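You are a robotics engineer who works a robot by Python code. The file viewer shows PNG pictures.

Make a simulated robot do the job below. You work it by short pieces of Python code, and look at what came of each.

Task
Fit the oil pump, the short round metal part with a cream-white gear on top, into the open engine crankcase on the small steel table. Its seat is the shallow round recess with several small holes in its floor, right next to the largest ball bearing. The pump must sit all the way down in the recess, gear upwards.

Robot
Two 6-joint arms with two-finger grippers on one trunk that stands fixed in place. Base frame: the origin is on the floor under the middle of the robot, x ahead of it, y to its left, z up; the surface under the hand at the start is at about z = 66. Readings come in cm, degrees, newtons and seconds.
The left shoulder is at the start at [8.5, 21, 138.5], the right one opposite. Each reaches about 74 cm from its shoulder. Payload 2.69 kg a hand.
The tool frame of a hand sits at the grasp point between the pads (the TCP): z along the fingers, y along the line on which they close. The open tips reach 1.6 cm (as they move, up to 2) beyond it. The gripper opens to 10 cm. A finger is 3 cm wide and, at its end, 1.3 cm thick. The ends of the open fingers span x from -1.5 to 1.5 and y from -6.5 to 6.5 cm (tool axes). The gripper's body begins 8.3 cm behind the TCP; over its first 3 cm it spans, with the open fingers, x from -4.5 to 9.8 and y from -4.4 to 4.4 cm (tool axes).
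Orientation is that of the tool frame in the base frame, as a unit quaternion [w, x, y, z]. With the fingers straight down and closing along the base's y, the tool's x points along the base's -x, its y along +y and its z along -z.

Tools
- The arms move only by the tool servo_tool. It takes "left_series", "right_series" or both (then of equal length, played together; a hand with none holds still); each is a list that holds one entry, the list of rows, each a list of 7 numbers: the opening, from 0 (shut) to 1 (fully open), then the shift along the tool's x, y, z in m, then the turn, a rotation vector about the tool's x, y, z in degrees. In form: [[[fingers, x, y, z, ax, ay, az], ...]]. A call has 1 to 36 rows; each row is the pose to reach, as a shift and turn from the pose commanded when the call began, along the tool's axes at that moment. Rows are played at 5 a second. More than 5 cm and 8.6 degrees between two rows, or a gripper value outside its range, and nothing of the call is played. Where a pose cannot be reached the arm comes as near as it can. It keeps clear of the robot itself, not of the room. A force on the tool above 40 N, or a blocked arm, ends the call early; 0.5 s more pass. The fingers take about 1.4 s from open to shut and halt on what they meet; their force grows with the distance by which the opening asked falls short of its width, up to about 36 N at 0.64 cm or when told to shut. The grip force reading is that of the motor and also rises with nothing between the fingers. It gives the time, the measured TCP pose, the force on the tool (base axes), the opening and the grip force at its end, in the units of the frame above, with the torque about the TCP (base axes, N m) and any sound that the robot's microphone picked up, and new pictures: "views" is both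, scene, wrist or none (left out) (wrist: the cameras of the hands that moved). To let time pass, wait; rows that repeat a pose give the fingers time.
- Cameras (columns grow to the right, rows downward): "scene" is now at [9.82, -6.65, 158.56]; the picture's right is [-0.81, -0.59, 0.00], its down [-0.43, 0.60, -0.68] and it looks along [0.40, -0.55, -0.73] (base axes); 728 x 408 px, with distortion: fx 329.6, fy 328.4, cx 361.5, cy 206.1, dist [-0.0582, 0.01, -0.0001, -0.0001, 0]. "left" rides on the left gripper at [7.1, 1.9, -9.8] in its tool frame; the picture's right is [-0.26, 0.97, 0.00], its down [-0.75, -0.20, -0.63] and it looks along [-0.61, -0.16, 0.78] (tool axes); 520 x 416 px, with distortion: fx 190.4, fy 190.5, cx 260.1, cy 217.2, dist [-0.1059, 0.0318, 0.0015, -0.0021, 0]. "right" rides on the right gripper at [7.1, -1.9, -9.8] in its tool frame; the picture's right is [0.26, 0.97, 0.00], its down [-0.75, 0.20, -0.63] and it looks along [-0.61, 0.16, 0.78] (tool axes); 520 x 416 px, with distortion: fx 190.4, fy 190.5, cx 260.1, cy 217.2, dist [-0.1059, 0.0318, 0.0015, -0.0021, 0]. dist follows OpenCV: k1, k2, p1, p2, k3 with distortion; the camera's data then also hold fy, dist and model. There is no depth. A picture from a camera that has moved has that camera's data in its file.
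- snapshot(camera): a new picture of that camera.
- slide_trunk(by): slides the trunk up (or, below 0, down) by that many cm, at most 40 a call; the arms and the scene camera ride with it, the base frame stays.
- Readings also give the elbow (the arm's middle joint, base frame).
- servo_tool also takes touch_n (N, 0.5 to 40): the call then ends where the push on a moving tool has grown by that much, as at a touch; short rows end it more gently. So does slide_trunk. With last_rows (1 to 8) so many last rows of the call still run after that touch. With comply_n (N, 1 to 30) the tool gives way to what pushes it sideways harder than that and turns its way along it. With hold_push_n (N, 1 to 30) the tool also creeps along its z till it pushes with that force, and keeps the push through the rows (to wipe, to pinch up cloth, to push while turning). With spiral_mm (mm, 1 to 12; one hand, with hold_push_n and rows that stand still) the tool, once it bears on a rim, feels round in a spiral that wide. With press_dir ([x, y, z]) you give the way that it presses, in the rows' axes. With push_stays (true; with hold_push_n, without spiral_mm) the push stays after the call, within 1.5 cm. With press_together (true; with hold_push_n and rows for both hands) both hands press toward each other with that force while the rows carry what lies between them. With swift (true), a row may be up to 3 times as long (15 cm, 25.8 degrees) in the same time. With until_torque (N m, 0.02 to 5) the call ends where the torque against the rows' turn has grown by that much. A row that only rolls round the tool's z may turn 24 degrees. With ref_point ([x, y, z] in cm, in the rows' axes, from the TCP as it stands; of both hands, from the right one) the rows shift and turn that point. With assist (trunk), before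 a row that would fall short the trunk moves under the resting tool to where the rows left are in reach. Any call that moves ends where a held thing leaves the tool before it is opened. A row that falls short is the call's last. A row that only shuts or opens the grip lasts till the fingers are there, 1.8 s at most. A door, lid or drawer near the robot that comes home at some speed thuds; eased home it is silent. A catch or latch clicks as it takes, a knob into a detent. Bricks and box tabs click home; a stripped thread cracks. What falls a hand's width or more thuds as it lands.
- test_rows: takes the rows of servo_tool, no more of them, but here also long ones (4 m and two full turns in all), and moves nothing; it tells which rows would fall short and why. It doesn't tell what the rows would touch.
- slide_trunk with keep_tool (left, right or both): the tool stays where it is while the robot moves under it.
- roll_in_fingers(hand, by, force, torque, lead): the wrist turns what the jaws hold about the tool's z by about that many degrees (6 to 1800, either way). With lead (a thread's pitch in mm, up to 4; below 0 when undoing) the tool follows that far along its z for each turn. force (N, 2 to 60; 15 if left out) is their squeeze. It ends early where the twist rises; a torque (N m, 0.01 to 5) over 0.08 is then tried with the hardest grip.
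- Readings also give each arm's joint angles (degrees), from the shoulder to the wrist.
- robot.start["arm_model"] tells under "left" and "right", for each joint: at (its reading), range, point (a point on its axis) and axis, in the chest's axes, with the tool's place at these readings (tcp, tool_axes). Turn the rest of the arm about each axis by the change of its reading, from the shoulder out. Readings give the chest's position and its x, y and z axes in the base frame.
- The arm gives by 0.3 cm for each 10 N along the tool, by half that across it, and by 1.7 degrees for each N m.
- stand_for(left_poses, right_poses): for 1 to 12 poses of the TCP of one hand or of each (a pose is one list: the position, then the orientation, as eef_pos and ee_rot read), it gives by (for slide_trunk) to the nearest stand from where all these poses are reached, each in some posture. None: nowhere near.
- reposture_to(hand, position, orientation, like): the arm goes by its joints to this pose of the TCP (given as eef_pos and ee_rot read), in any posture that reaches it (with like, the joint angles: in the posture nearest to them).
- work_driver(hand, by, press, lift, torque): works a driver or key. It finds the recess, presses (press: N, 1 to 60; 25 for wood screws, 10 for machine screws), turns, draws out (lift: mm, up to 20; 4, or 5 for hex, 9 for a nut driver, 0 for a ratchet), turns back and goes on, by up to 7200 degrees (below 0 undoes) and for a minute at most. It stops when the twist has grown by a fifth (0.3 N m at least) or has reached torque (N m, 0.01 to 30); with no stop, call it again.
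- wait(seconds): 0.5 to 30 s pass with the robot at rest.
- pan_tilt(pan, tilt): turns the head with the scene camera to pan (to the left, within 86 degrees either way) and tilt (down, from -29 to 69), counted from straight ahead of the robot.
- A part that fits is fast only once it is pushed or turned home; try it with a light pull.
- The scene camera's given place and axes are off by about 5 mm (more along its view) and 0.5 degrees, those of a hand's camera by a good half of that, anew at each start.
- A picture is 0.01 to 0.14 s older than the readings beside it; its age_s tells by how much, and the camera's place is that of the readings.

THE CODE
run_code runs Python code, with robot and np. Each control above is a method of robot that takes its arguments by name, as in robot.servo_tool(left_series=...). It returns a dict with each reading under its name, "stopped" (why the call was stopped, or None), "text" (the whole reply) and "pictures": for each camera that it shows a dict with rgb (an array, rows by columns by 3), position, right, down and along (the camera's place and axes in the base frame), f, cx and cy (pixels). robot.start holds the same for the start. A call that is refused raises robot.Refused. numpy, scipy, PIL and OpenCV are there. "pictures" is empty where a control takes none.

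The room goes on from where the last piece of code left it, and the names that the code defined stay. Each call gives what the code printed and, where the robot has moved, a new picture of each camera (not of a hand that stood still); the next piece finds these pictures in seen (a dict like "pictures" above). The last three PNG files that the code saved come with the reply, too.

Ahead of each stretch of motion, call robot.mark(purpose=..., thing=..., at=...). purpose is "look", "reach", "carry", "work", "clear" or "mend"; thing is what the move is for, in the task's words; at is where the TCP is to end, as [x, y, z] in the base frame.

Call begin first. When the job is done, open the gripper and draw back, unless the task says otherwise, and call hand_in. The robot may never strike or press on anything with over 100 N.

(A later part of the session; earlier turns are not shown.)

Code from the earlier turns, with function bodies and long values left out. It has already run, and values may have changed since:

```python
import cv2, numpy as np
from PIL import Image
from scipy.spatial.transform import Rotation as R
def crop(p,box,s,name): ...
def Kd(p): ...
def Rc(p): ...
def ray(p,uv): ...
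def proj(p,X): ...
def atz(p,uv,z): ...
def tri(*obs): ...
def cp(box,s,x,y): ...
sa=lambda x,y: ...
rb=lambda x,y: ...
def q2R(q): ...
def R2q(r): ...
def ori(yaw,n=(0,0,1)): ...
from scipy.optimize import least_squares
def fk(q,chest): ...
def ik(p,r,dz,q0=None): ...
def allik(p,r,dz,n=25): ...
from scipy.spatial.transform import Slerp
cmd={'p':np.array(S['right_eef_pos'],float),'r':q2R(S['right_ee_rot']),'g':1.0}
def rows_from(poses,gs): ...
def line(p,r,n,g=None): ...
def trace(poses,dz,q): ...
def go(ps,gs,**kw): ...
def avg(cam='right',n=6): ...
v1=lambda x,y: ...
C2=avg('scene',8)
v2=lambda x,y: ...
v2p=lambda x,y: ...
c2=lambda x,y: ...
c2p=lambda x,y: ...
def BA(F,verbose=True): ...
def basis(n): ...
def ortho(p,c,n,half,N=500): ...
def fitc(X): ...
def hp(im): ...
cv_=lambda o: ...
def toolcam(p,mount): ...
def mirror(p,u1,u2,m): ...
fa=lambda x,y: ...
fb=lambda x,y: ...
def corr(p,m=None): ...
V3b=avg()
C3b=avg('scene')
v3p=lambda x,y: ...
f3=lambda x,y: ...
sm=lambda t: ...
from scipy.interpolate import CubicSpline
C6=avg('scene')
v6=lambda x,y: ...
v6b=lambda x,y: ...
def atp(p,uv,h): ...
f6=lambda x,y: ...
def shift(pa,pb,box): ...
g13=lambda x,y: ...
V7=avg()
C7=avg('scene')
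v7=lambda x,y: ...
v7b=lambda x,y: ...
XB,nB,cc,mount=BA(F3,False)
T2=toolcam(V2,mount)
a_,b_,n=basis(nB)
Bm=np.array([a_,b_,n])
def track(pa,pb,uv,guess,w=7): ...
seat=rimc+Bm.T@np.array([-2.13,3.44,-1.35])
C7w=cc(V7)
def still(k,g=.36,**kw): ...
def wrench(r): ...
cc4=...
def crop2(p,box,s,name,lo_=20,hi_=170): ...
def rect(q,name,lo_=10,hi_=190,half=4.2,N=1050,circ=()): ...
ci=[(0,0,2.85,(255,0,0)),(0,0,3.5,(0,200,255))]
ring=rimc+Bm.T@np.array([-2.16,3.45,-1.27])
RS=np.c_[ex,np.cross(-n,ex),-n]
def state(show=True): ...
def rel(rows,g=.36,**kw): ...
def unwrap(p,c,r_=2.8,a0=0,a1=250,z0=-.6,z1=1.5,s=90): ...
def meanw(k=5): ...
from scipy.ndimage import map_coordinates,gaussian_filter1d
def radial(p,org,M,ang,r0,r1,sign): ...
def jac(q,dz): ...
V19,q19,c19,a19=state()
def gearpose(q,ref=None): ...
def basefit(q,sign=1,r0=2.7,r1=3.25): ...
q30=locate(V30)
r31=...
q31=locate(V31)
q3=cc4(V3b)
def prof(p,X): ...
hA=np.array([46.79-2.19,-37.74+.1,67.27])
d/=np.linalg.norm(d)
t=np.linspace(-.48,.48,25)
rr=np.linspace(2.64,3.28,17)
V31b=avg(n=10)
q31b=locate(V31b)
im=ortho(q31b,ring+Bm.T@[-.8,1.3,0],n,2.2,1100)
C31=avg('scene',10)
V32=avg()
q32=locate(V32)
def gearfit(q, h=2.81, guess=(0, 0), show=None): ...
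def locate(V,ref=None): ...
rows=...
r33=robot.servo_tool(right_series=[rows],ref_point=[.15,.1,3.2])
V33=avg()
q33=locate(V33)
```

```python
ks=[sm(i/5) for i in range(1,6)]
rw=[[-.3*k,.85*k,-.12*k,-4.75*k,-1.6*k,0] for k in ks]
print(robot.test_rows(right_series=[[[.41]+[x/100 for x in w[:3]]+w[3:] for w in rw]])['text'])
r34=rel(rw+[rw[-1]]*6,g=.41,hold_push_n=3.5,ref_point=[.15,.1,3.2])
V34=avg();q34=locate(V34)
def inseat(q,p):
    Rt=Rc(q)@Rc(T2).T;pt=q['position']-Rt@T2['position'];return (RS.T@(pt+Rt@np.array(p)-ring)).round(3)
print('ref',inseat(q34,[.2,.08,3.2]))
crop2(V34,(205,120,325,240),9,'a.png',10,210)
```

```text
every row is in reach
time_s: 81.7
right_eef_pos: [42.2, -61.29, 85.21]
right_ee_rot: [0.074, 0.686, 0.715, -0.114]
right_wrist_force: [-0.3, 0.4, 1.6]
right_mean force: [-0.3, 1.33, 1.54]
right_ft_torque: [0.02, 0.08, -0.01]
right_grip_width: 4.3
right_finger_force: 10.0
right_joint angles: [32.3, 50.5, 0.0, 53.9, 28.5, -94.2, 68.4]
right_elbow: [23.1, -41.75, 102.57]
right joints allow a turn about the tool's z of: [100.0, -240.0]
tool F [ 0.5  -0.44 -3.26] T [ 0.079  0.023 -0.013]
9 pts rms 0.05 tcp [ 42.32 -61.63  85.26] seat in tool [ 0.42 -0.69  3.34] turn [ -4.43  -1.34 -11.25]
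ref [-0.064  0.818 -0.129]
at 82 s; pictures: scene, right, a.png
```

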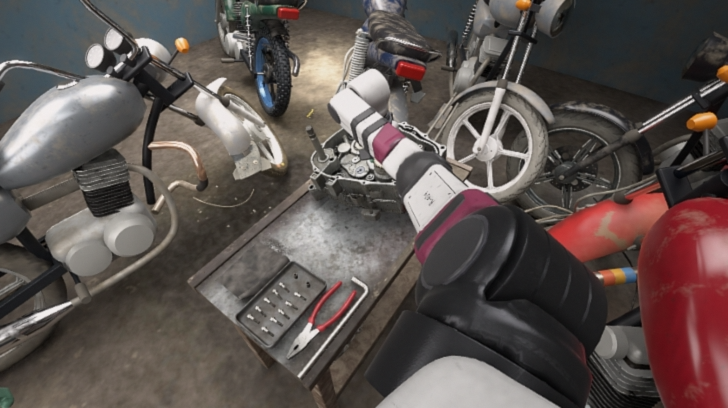

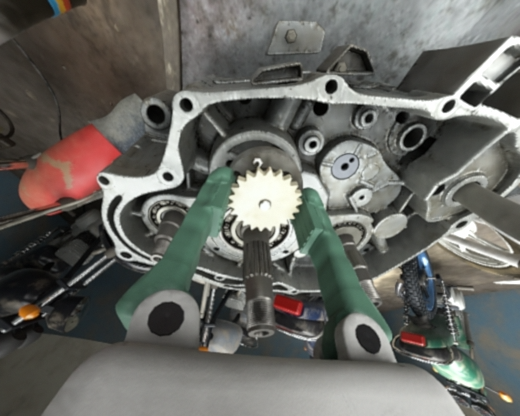

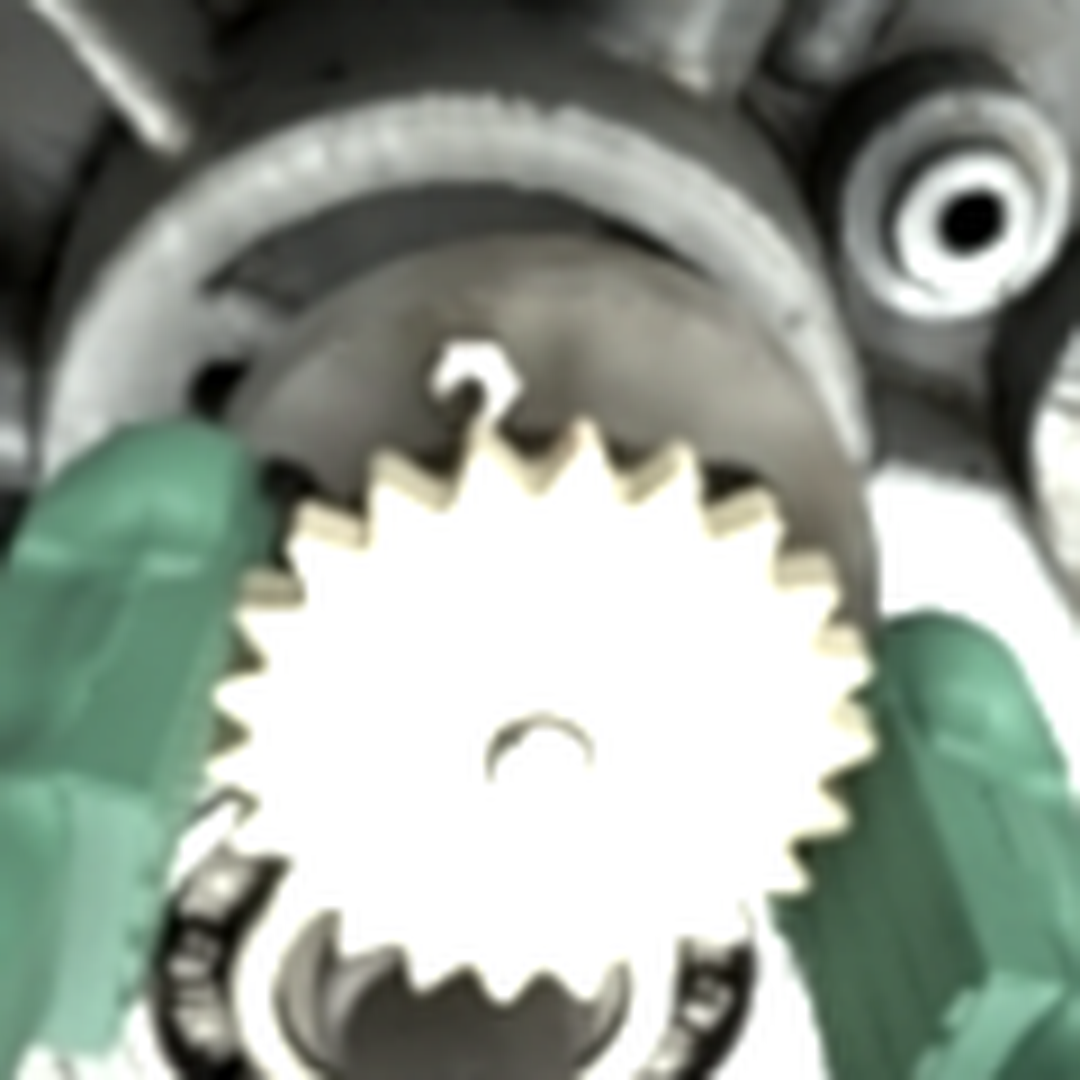

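```python
Rt=Rc(q34)@Rc(T2).T
Rg=RS@R.from_euler('z',-11.5,degrees=True).as_matrix()
dr=np.degrees(R.from_matrix(Rt.T@Rg).as_rotvec())*1.05
ref0=inseat(q33,[.2,.08,3.2]);ref1=inseat(q34,[.2,.08,3.2]);print(ref0,dr)
dp=Rt.T@RS@(np.r_[ref0[:2]+[-.07,.08],ref1[2]]-ref1)
rw=[list(dp*k+[0,0,z])+list(dr*k) for k,z in zip(ks,(-.2,-.25,-.22,-.15,-.1))]
robot.mark(purpose='mend',thing='oil pump',at=(ring+3.2*n).round(2).tolist())
r35=rel(rw+[rw[-1]],g=.41,ref_point=[.2,.08,3.2])
V35=avg();q35=locate(V35);gearfit(q35);gearpose(q35);print('ref',inseat(q35,[.2,.08,3.2]))
crop2(V35,(205,120,325,240),9,'a.png',10,210)
```

```text
[ 0.046 -0.037 -0.262] [ 4.48239258  1.85909037 -0.25459821]
time_s: 83.4
right_eef_pos: [41.74, -61.37, 85.08]
right_ee_rot: [0.038, 0.688, 0.714, -0.126]
right_wrist_force: [-0.3, 0.3, -0.7]
right_ft_torque: [0.0, -0.01, 0.02]
right_grip_width: 4.28
right_finger_force: 9.8
right_joint angles: [37.1, 49.6, 0.0, 45.5, 26.0, -95.3, 64.8]
right_elbow: [24.9, -41.36, 103.89]
right joints allow a turn about the tool's z of: [100.0, -230.0]
tool F [ 0.12 -0.39 -0.81] T [-0.014 -0.003 -0.017]
9 pts rms 0.04 tcp [ 41.77 -61.63  85.22] seat in tool [0.26 0.08 3.29] turn [ -0.29   0.2  -11.62]
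gear centre (seat x,y) [-0.11  0.01] phase 4.0
gear vs pressed pose: shift a,b [-0.01  -0.083] lin [[1.0026999711990356, -0.0003000000142492354], [0.0008999999845400453, 0.9969000220298767]] corr 0.933
ref [-0.069  0.043 -0.01 ]
at 83 s; pictures: scene, right, a.png
```

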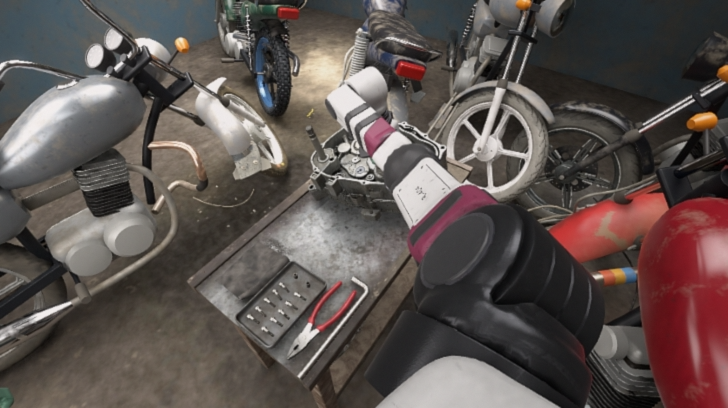

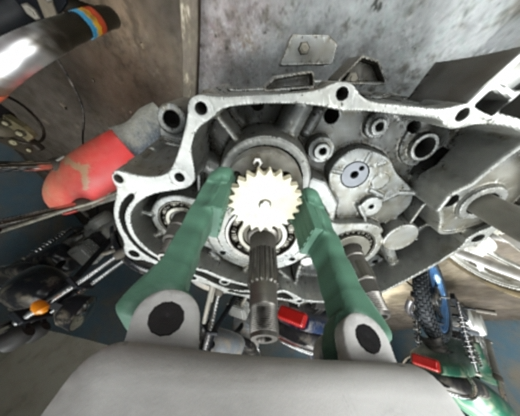

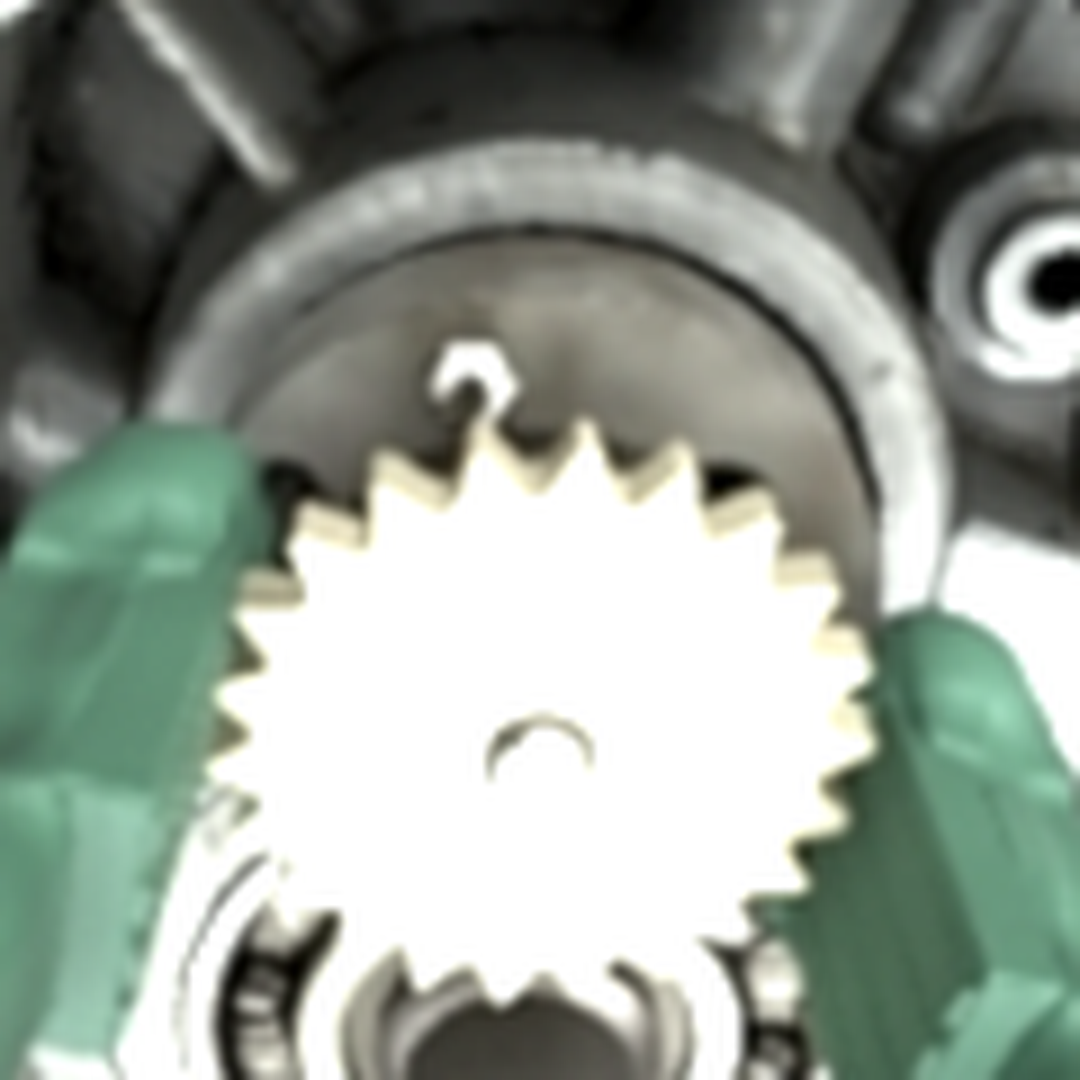

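```python
robot.mark(purpose='clear',thing='oil pump',at=(cmd['p']+2.2*n).round(2).tolist())
r36=rel([[0,0,0,0,0,0]]*3,g=.48)
V36=avg();q36=locate(V36);gearfit(q36);gearpose(q36)
crop2(V36,(205,120,325,240),9,'a.png',10,230)
```

```text
time_s: 85.2
right_eef_pos: [41.75, -61.35, 85.05]
right_ee_rot: [0.037, 0.688, 0.713, -0.128]
right_wrist_force: [-0.1, 0.1, -0.2]
right_mean force: [0.08, 0.26, 0.17]
right_ft_torque: [-0.01, -0.05, 0.02]
right_grip_width: 4.78
right_finger_force: 0.0
right_joint angles: [37.2, 49.5, 0.0, 45.3, 25.9, -95.3, 64.7]
right_elbow: [25.09, -40.97, 103.62]
right joints allow a turn about the tool's z of: [100.0, -230.0]
tool F [-0.13 -0.14 -1.68] T [-0.053 -0.014 -0.006]
9 pts rms 0.04 tcp [ 41.79 -61.62  85.2 ] seat in tool [0.25 0.07 3.28] turn [ -0.29   0.18 -11.61]
gear centre (seat x,y) [-0.08 -0.04] phase 4.0
gear vs pressed pose: shift a,b [-0.061 -0.031] lin [[1.0063999891281128, 0.007000000216066837], [0.006200000178068876, 0.9934999942779541]] corr 0.927
at 85 s; pictures: scene, right, a.png
```

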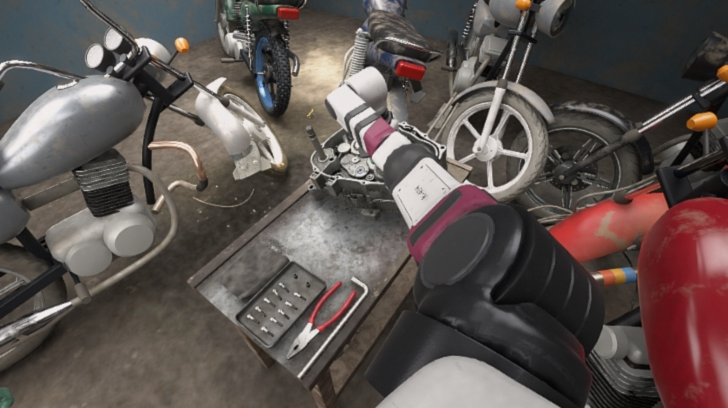

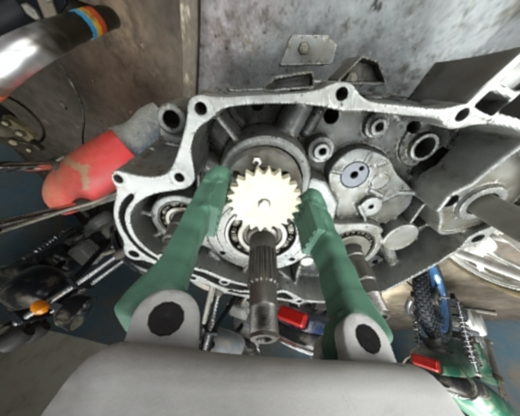

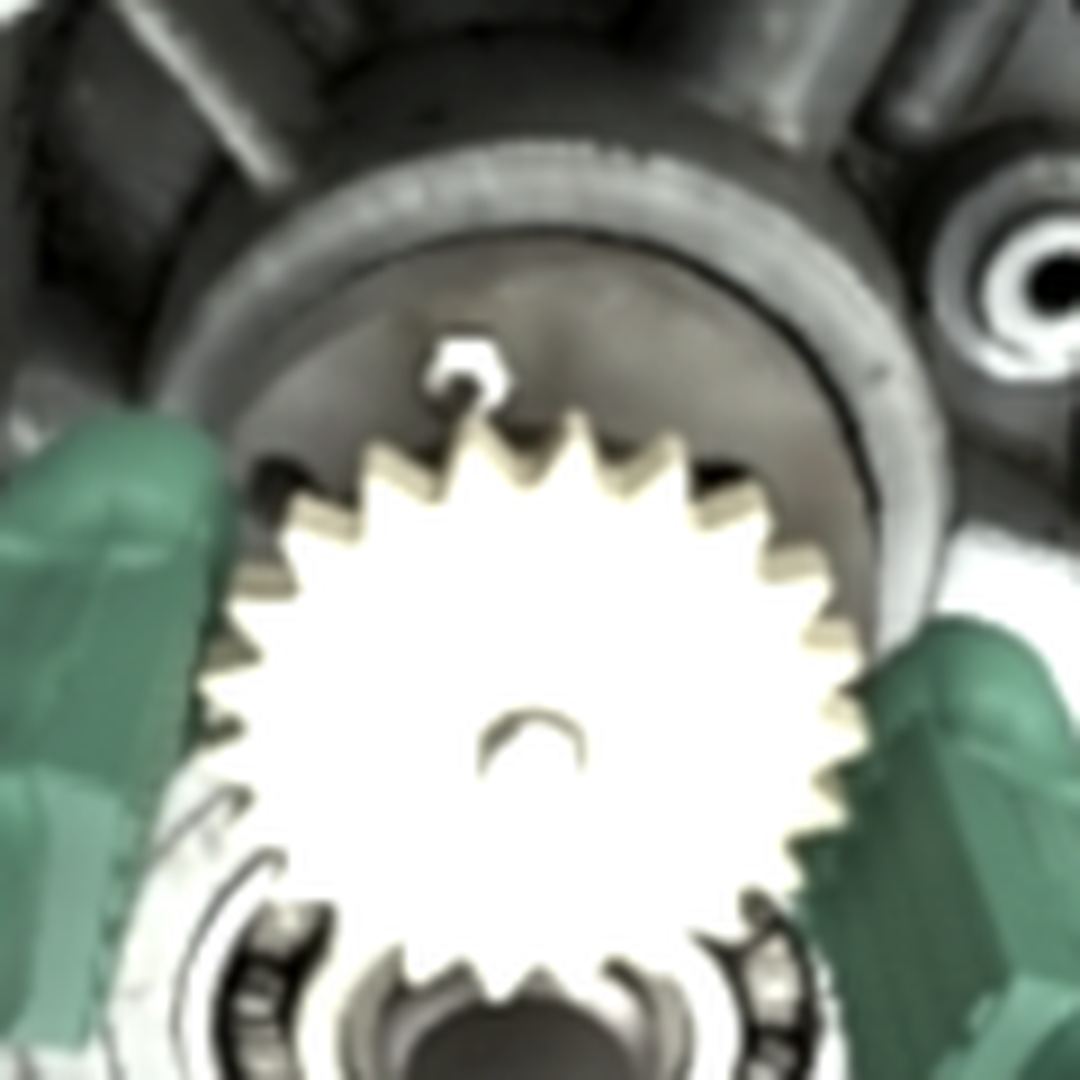

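```python
r37=rel([[0,0,-2.4*sm(i/7),0,0,0] for i in range(1,8)],g=.48)
V37=avg();q37=locate(V37);gearfit(q37);gearpose(q37)
crop2(V37,(205,110,325,230),9,'a.png',10,255);rect(q37,'b.png',10,255,circ=ci)
```

```text
time_s: 86.7
right_eef_pos: [41.92, -60.81, 87.3]
right_ee_rot: [0.039, 0.688, 0.714, -0.128]
right_wrist_force: [0.7, -0.5, -0.5]
right_ft_torque: [0.01, -0.05, 0.01]
right_grip_width: 4.78
right_finger_force: 0.0
right_joint angles: [37.0, 50.8, 0.0, 50.8, 27.2, -100.3, 66.4]
right_elbow: [24.59, -41.24, 104.35]
right joints allow a turn about the tool's z of: [100.0, -230.0]
tool F [-0.75  0.55 -0.93] T [-0.051  0.008  0.001]
9 pts rms 0.11 tcp [ 42.1  -61.08  87.42] seat in tool [0.26 0.04 5.59] turn [ -0.29   0.16 -11.58]
gear centre (seat x,y) [-0.02 -0.05] phase 4.0
gear vs pressed pose: shift a,b [-0.056  0.024] lin [[1.003999948501587, -0.004100000020116568], [0.012900000438094139, 0.9941999912261963]] corr 0.866
at 87 s; pictures: scene, right, a.png, b.png
```

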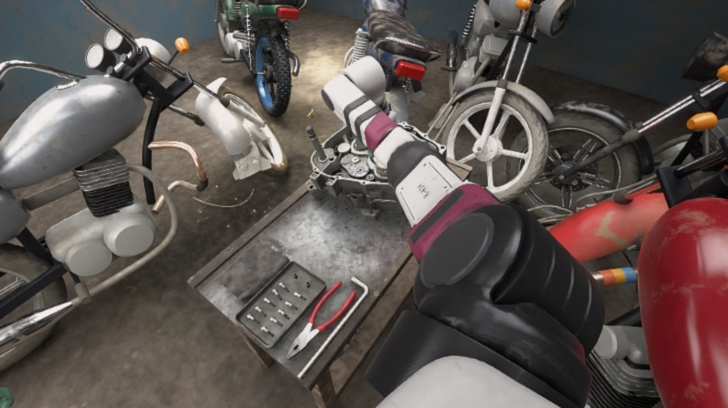

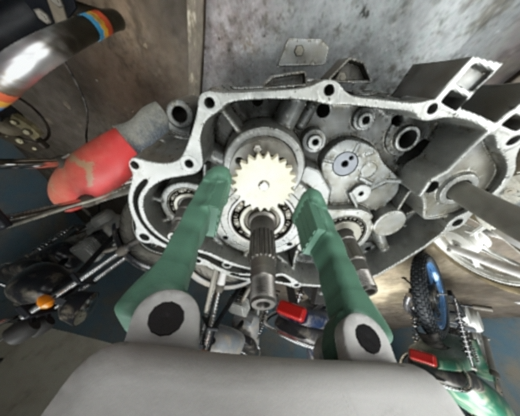

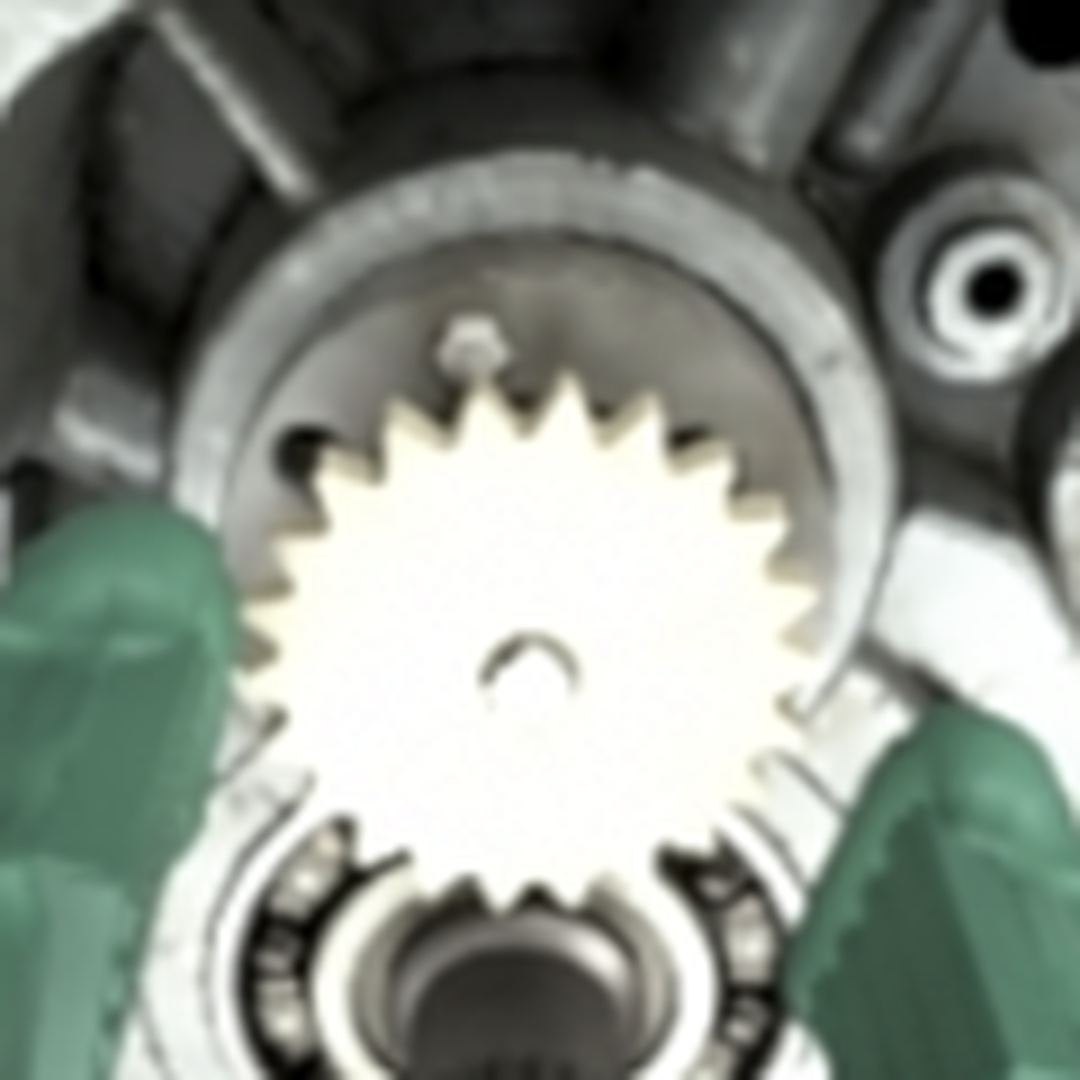

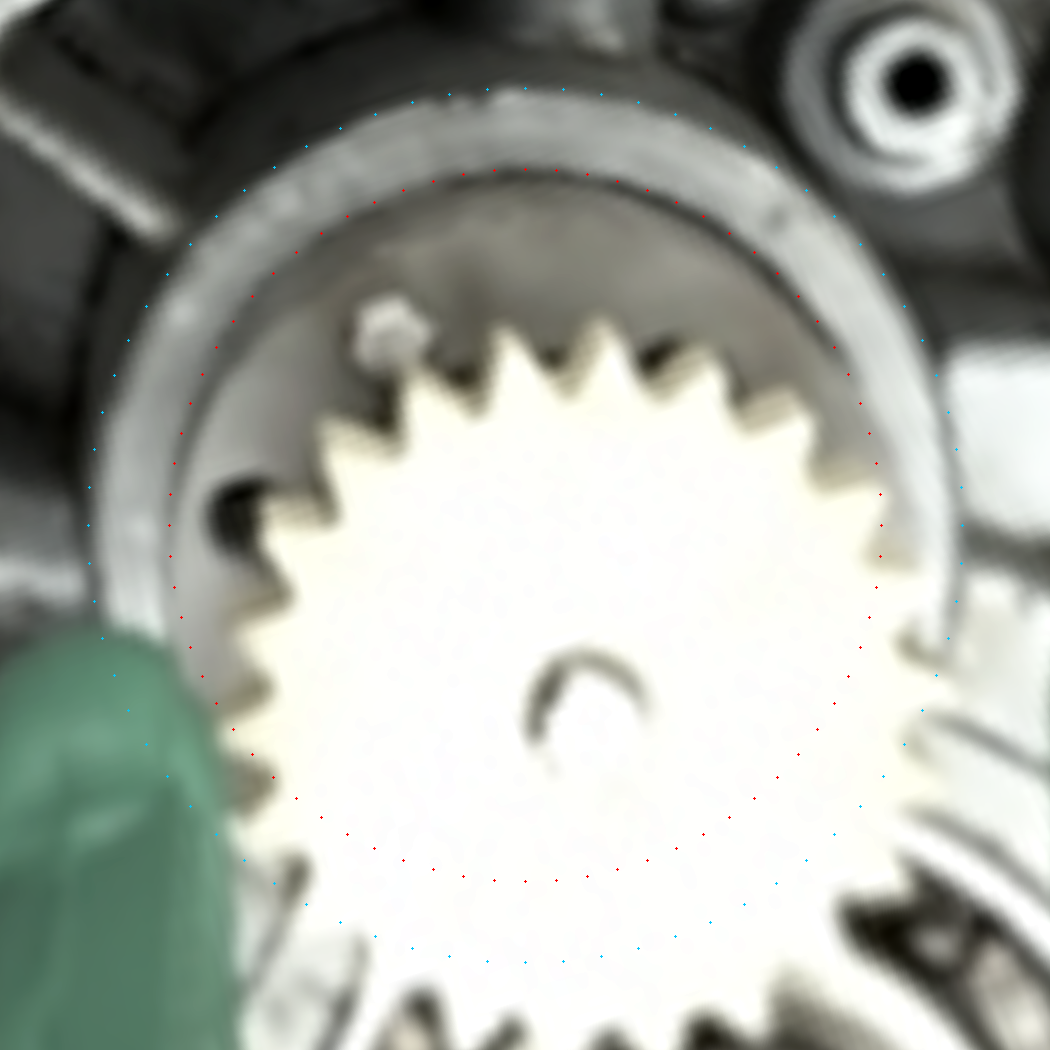

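```python
cmd.update(p=np.array(r37['right_eef_pos'],float),r=q2R(r37['right_ee_rot']),g=.48)
W=np.array([cmd['p'],cmd['p']+2*n+[0,.4,0],[42.8,-56,89.6],[43.3,-51,88.2],[43.6,-46,86.3]])
s=np.r_[0,np.cumsum(np.linalg.norm(np.diff(W,axis=0),axis=1))];cs=CubicSpline(s/s[-1],W,bc_type='natural')
Nn=14;ps=[(cs(sm(i/Nn)),cmd['r']) for i in range(1,Nn+1)];gs=[.48+.52*np.clip((i-2)/9,0,1) for i in range(1,Nn+1)]
t=robot.test_rows(right_series=rows_from(ps,gs))['text'];print(t)
if t.startswith('every row'):
    robot.mark(purpose='clear',thing='oil pump',at=W[-1].tolist())
    r38=go(ps,gs)
    V38=avg(n=8);u=proj(corr(V38),ring+n)[0].astype(int);crop(V38,(u[0]-50,u[1]-45,u[0]+50,u[1]+45),12,'a.png')
    C38=avg('scene',8);crop(C38,(355,135,420,200),15,'b.png')
```

```text
right hand would fall short: row 8, 9, 10, 11, 12, 13, 14 (row 8: joint 5 at its end (1 is at the shoulder); short by 1.9 cm and 0.0 degrees; another posture of the arm reaches the last pose; with assist the robot looks for a place from which the rows are in reach)
at 87 s; pictures: scene
```

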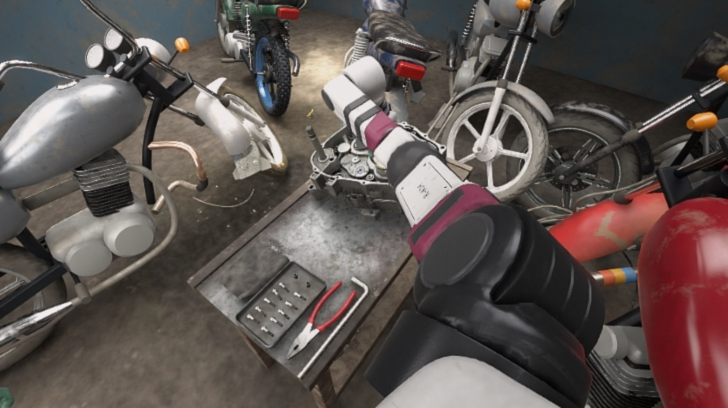

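```python
W=np.array([cmd['p'],cmd['p']+1.8*n+[0,.4,0],[43,-56,88.7],[44,-51,87],[44.6,-47,85.6]])
s=np.r_[0,np.cumsum(np.linalg.norm(np.diff(W,axis=0),axis=1))];cs=CubicSpline(s/s[-1],W,bc_type='natural')
sl=Slerp([0,1],R.concatenate([cmd['r'],ori(-88)]))
ps=[(cs(sm(i/Nn)),sl(np.clip((sm(i/Nn)-.1)/.9,0,1))) for i in range(1,Nn+1)]
t=robot.test_rows(right_series=rows_from(ps,gs))['text'];print(t)
if t.startswith('every row'):
    robot.mark(purpose='clear',thing='oil pump',at=W[-1].tolist())
    r38=go(ps,gs)
    V38=avg(n=8);u=proj(corr(V38),ring+n)[0].astype(int);crop(V38,(u[0]-50,u[1]-45,u[0]+50,u[1]+45),12,'a.png')
    C38=avg('scene',8);crop(C38,(355,135,420,200),15,'b.png')
```

```text
every row is in reach
time_s: 89.9
right_eef_pos: [44.59, -46.89, 85.64]
right_ee_rot: [-0.001, 0.693, 0.721, -0.001]
right_wrist_force: [-0.5, -0.4, 0.3]
right_ft_torque: [0.02, 0.02, 0.04]
right_grip_width: 9.96
right_finger_force: 0.1
right_joint angles: [26.4, 45.8, 0.0, 83.7, 45.9, -111.0, 91.2]
right_elbow: [21.31, -40.76, 99.77]
right joints allow a turn about the tool's z of: [80.0, -260.0]
trunk travel left (down, up): [-71.6, 22.4]
chest position: [-0.1, -0.02, 115.81]
chest axes: [[1.0, 0.0, 0.0], [0.0, 1.0, 0.0002], [0.0, -0.0002, 1.0]]
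head pan, tilt: [-54.1, 47.3]
at 90 s; pictures: scene, right, a.png, b.png
```

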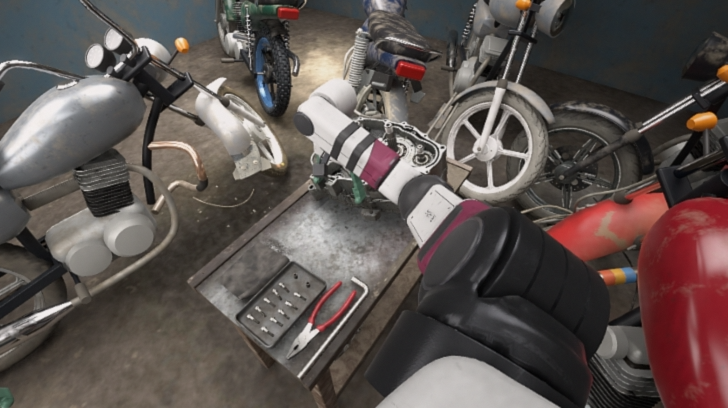

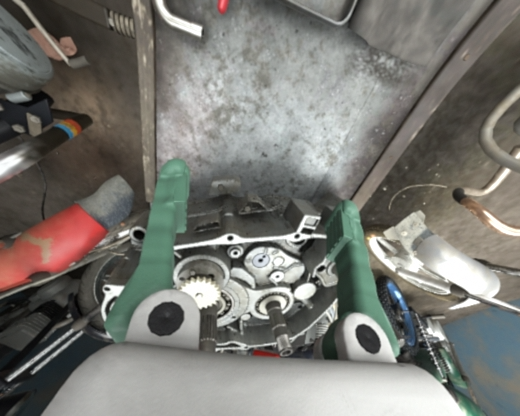

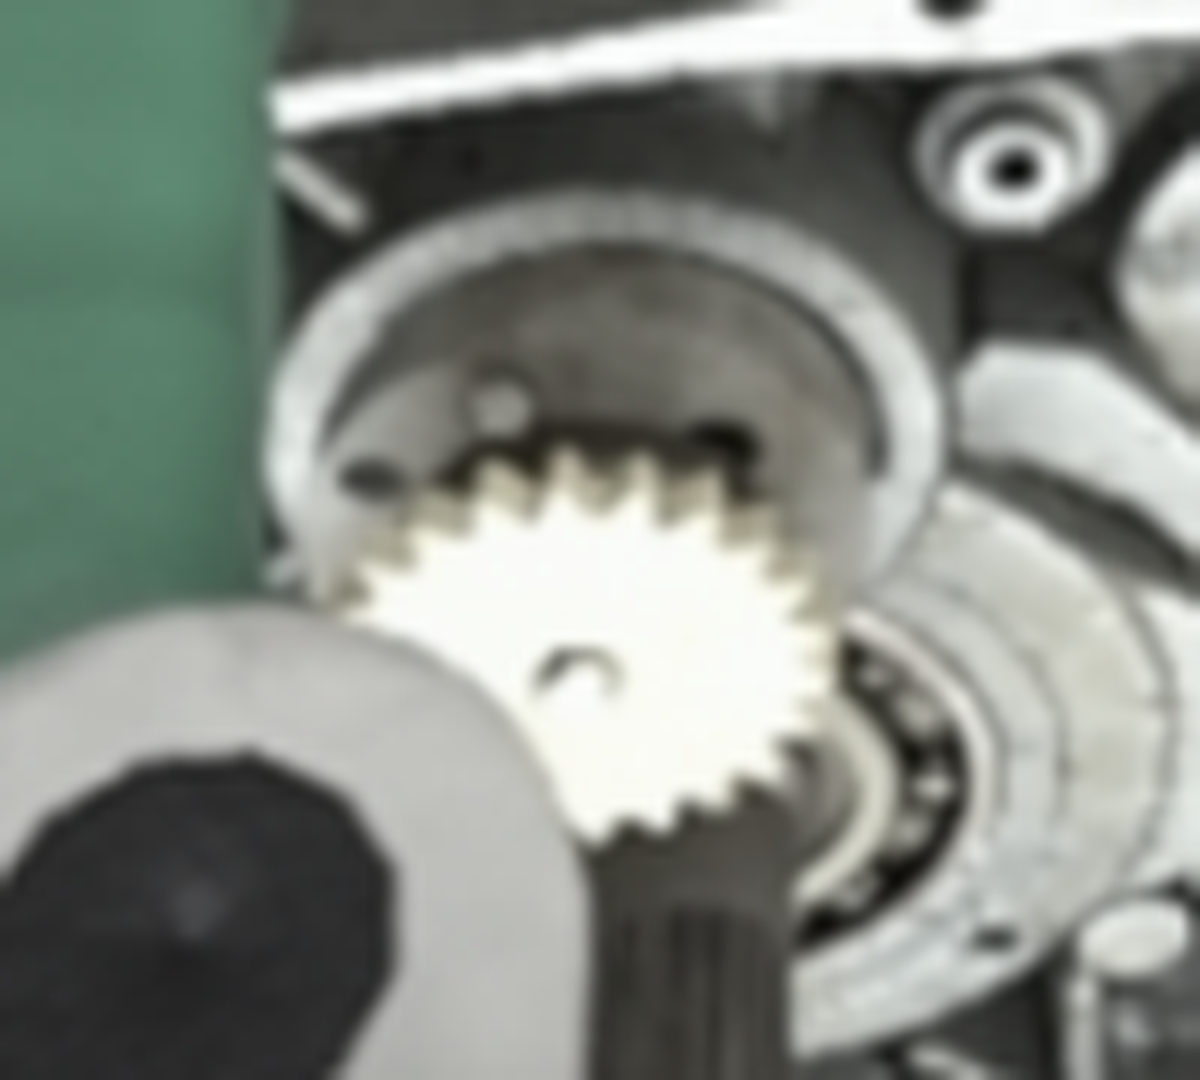

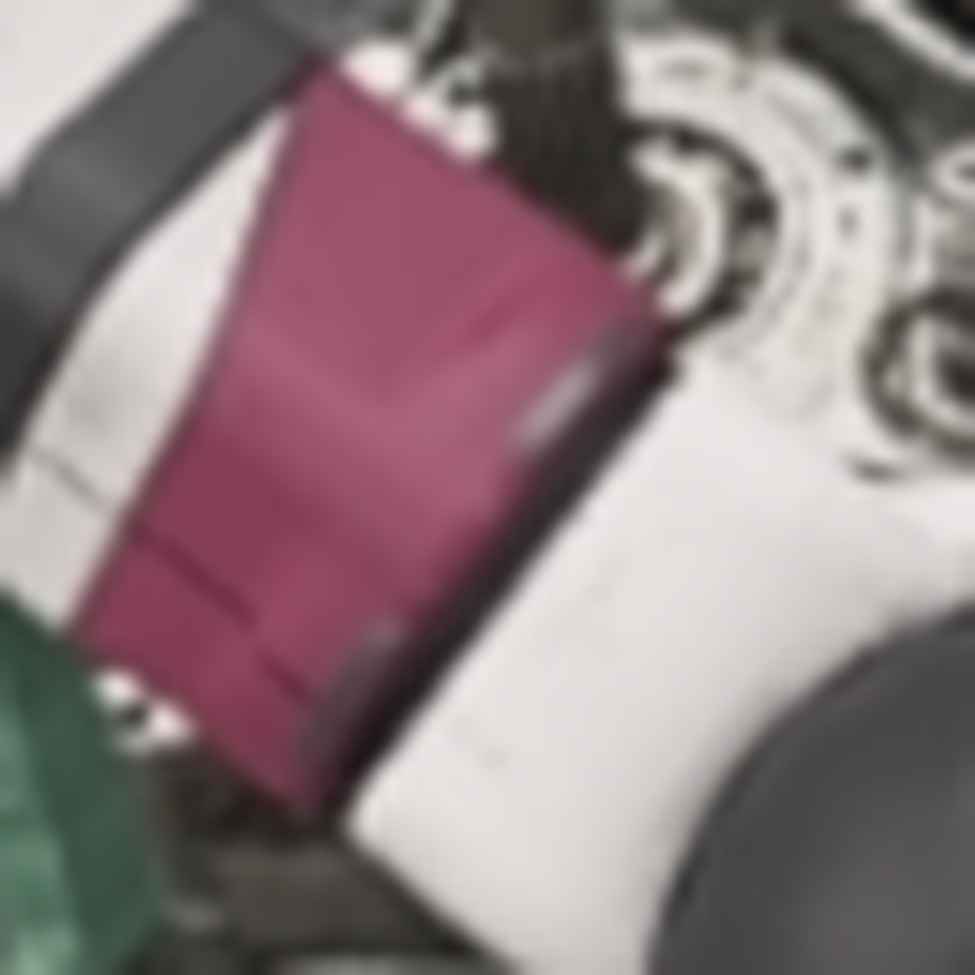

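```python
robot.wait(seconds=3)
V39=avg(n=8)
print('gear',shift(V38,V39,(192,280,222,305)),'case',shift(V38,V39,(228,240,275,275)))
q39=locate(V39);gearfit(q39)
rect(q39,'a.png',10,255,circ=ci)
C39=avg('scene',6)
d=np.abs(C39['rgb'].astype(float)-C2['rgb']).clip(0,85)*3
Image.fromarray(d.astype(np.uint8)).crop((170,90,490,408)).resize((960,954)).save('b.png')
```

```text
gear (array([-0.16, -0.11]), 0.996) case (array([-0.12, -0.1 ]), 0.998)
Traceback (most recent call last):
  File "code69", line 4, in <module>
    q39=locate(V39);gearfit(q39)
  File "code62", line 12, in locate
    s=least_squares(lambda x:np.r_[(proj(cam(x),Xs)-U).ravel()/.15,x/.3],np.zeros(6),loss='soft_l1');q=cam(s.x)
  File "code62", line 12, in <lambda>
    s=least_squares(lambda x:np.r_[(proj(cam(x),Xs)-U).ravel()/.15,x/.3],np.zeros(6),loss='soft_l1');q=cam(s.x)
                                    ~~~~^^^^^^^^^^^
  File "code2", line 11, in proj
    c=(X-p['position'])@Rc(p)
       ~^~~~~~~~~~~~~~
ValueError: operands could not be broadcast together with shapes (1,0) (3,)
at 93 s; pictures: scene
```

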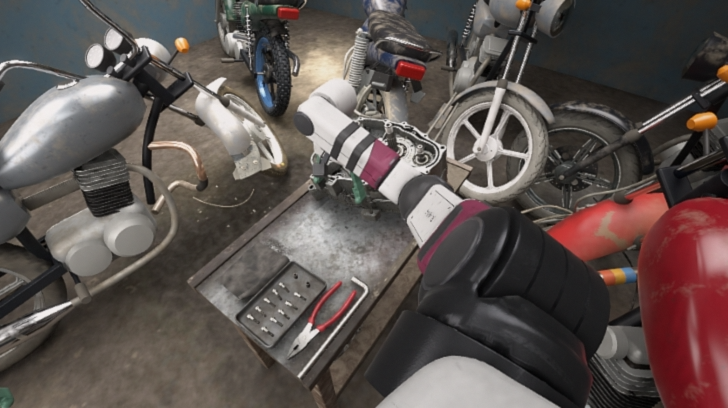

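```python
q39=corr(V39)
rect(q39,'a.png',10,230,half=5,circ=ci)
C39=avg('scene',6)
d=np.abs(C39['rgb'].astype(float)-C2['rgb']).clip(0,85)*3
Image.fromarray(d.astype(np.uint8)).crop((170,90,490,408)).resize((960,954)).save('b.png')
```

```text
at 93 s; pictures: a.png, b.png
```

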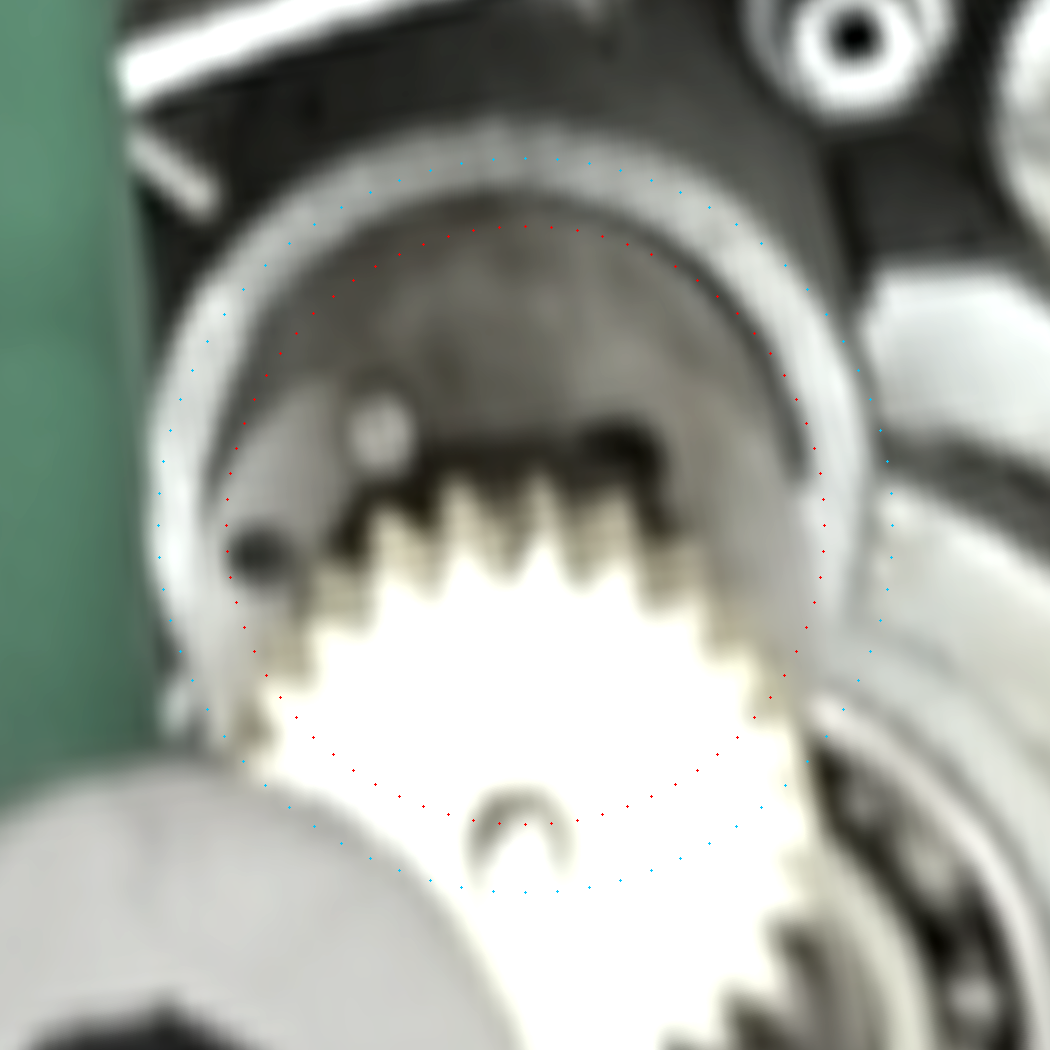

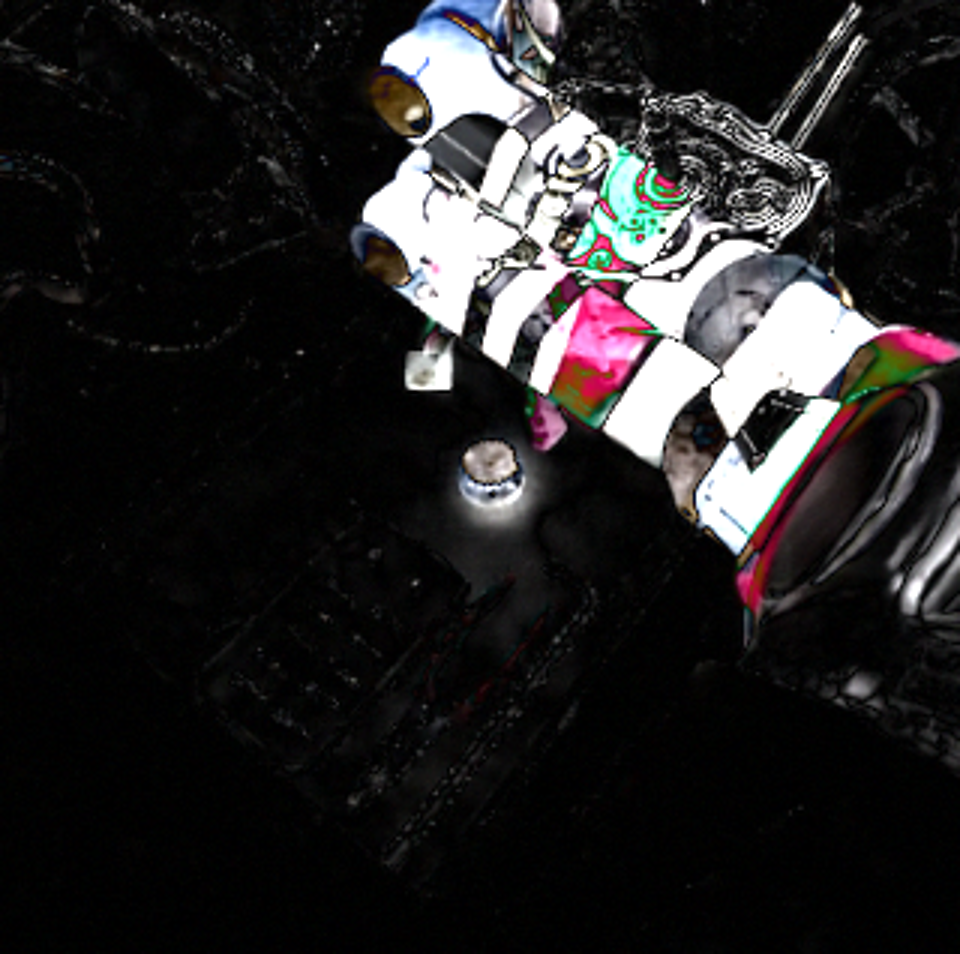

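```python
for nm,C in(('C3',C3b),('C6',C6),('C7',C7),('C31',C31),('C38',C38),('C39',C39)):
    print(nm,'case',shift(C2,C,(422,128,448,160)),'tray',shift(C2,C,(245,280,320,345)),'wheel',shift(C2,C,(460,120,530,190)))
u=[('b1',(1014,170)),('b2',(993,939))]
u0=proj(corr(V38),ring+n)[0].astype(int)
for k,t in u: print(k,(np.array(cp((u0[0]-50,u0[1]-45),12,*t))-proj(corr(V38),XB[k])[0]).round(2))
```

```text
C3 case (array([ 0.13, -0.02]), 0.994) tray (array([ 0.04, -0.02]), 0.997) wheel (array([ 0.04, -0.04]), 0.999)
C6 case (array([-1.11, -1.5 ]), 0.321) tray (array([-0.04,  0.07]), 0.993) wheel (array([ 0.09, -0.19]), 0.94)
C7 case (array([ 0.16, -0.15]), 0.871) tray (array([0.02, 0.07]), 0.992) wheel (array([ 0.12, -0.21]), 0.977)
C31 case (array([0.37, 1.01]), 0.709) tray (array([0.01, 0.01]), 0.993) wheel (array([ 0.08, -0.16]), 0.964)
C38 case (array([0.32, 1.23]), 0.971) tray (array([-0.01,  0.03]), 0.997) wheel (array([ 0.04, -0.09]), 0.998)
C39 case (array([0.39, 1.25]), 0.967) tray (array([0.01, 0.  ]), 0.997) wheel (array([ 0.03, -0.06]), 0.998)
b1 [-0.6  -1.98]
b2 [49.28 -4.96]
at 93 s; pictures: none, as the robot has not moved
```

Request:
hand_in()

```text
Handed in.
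```

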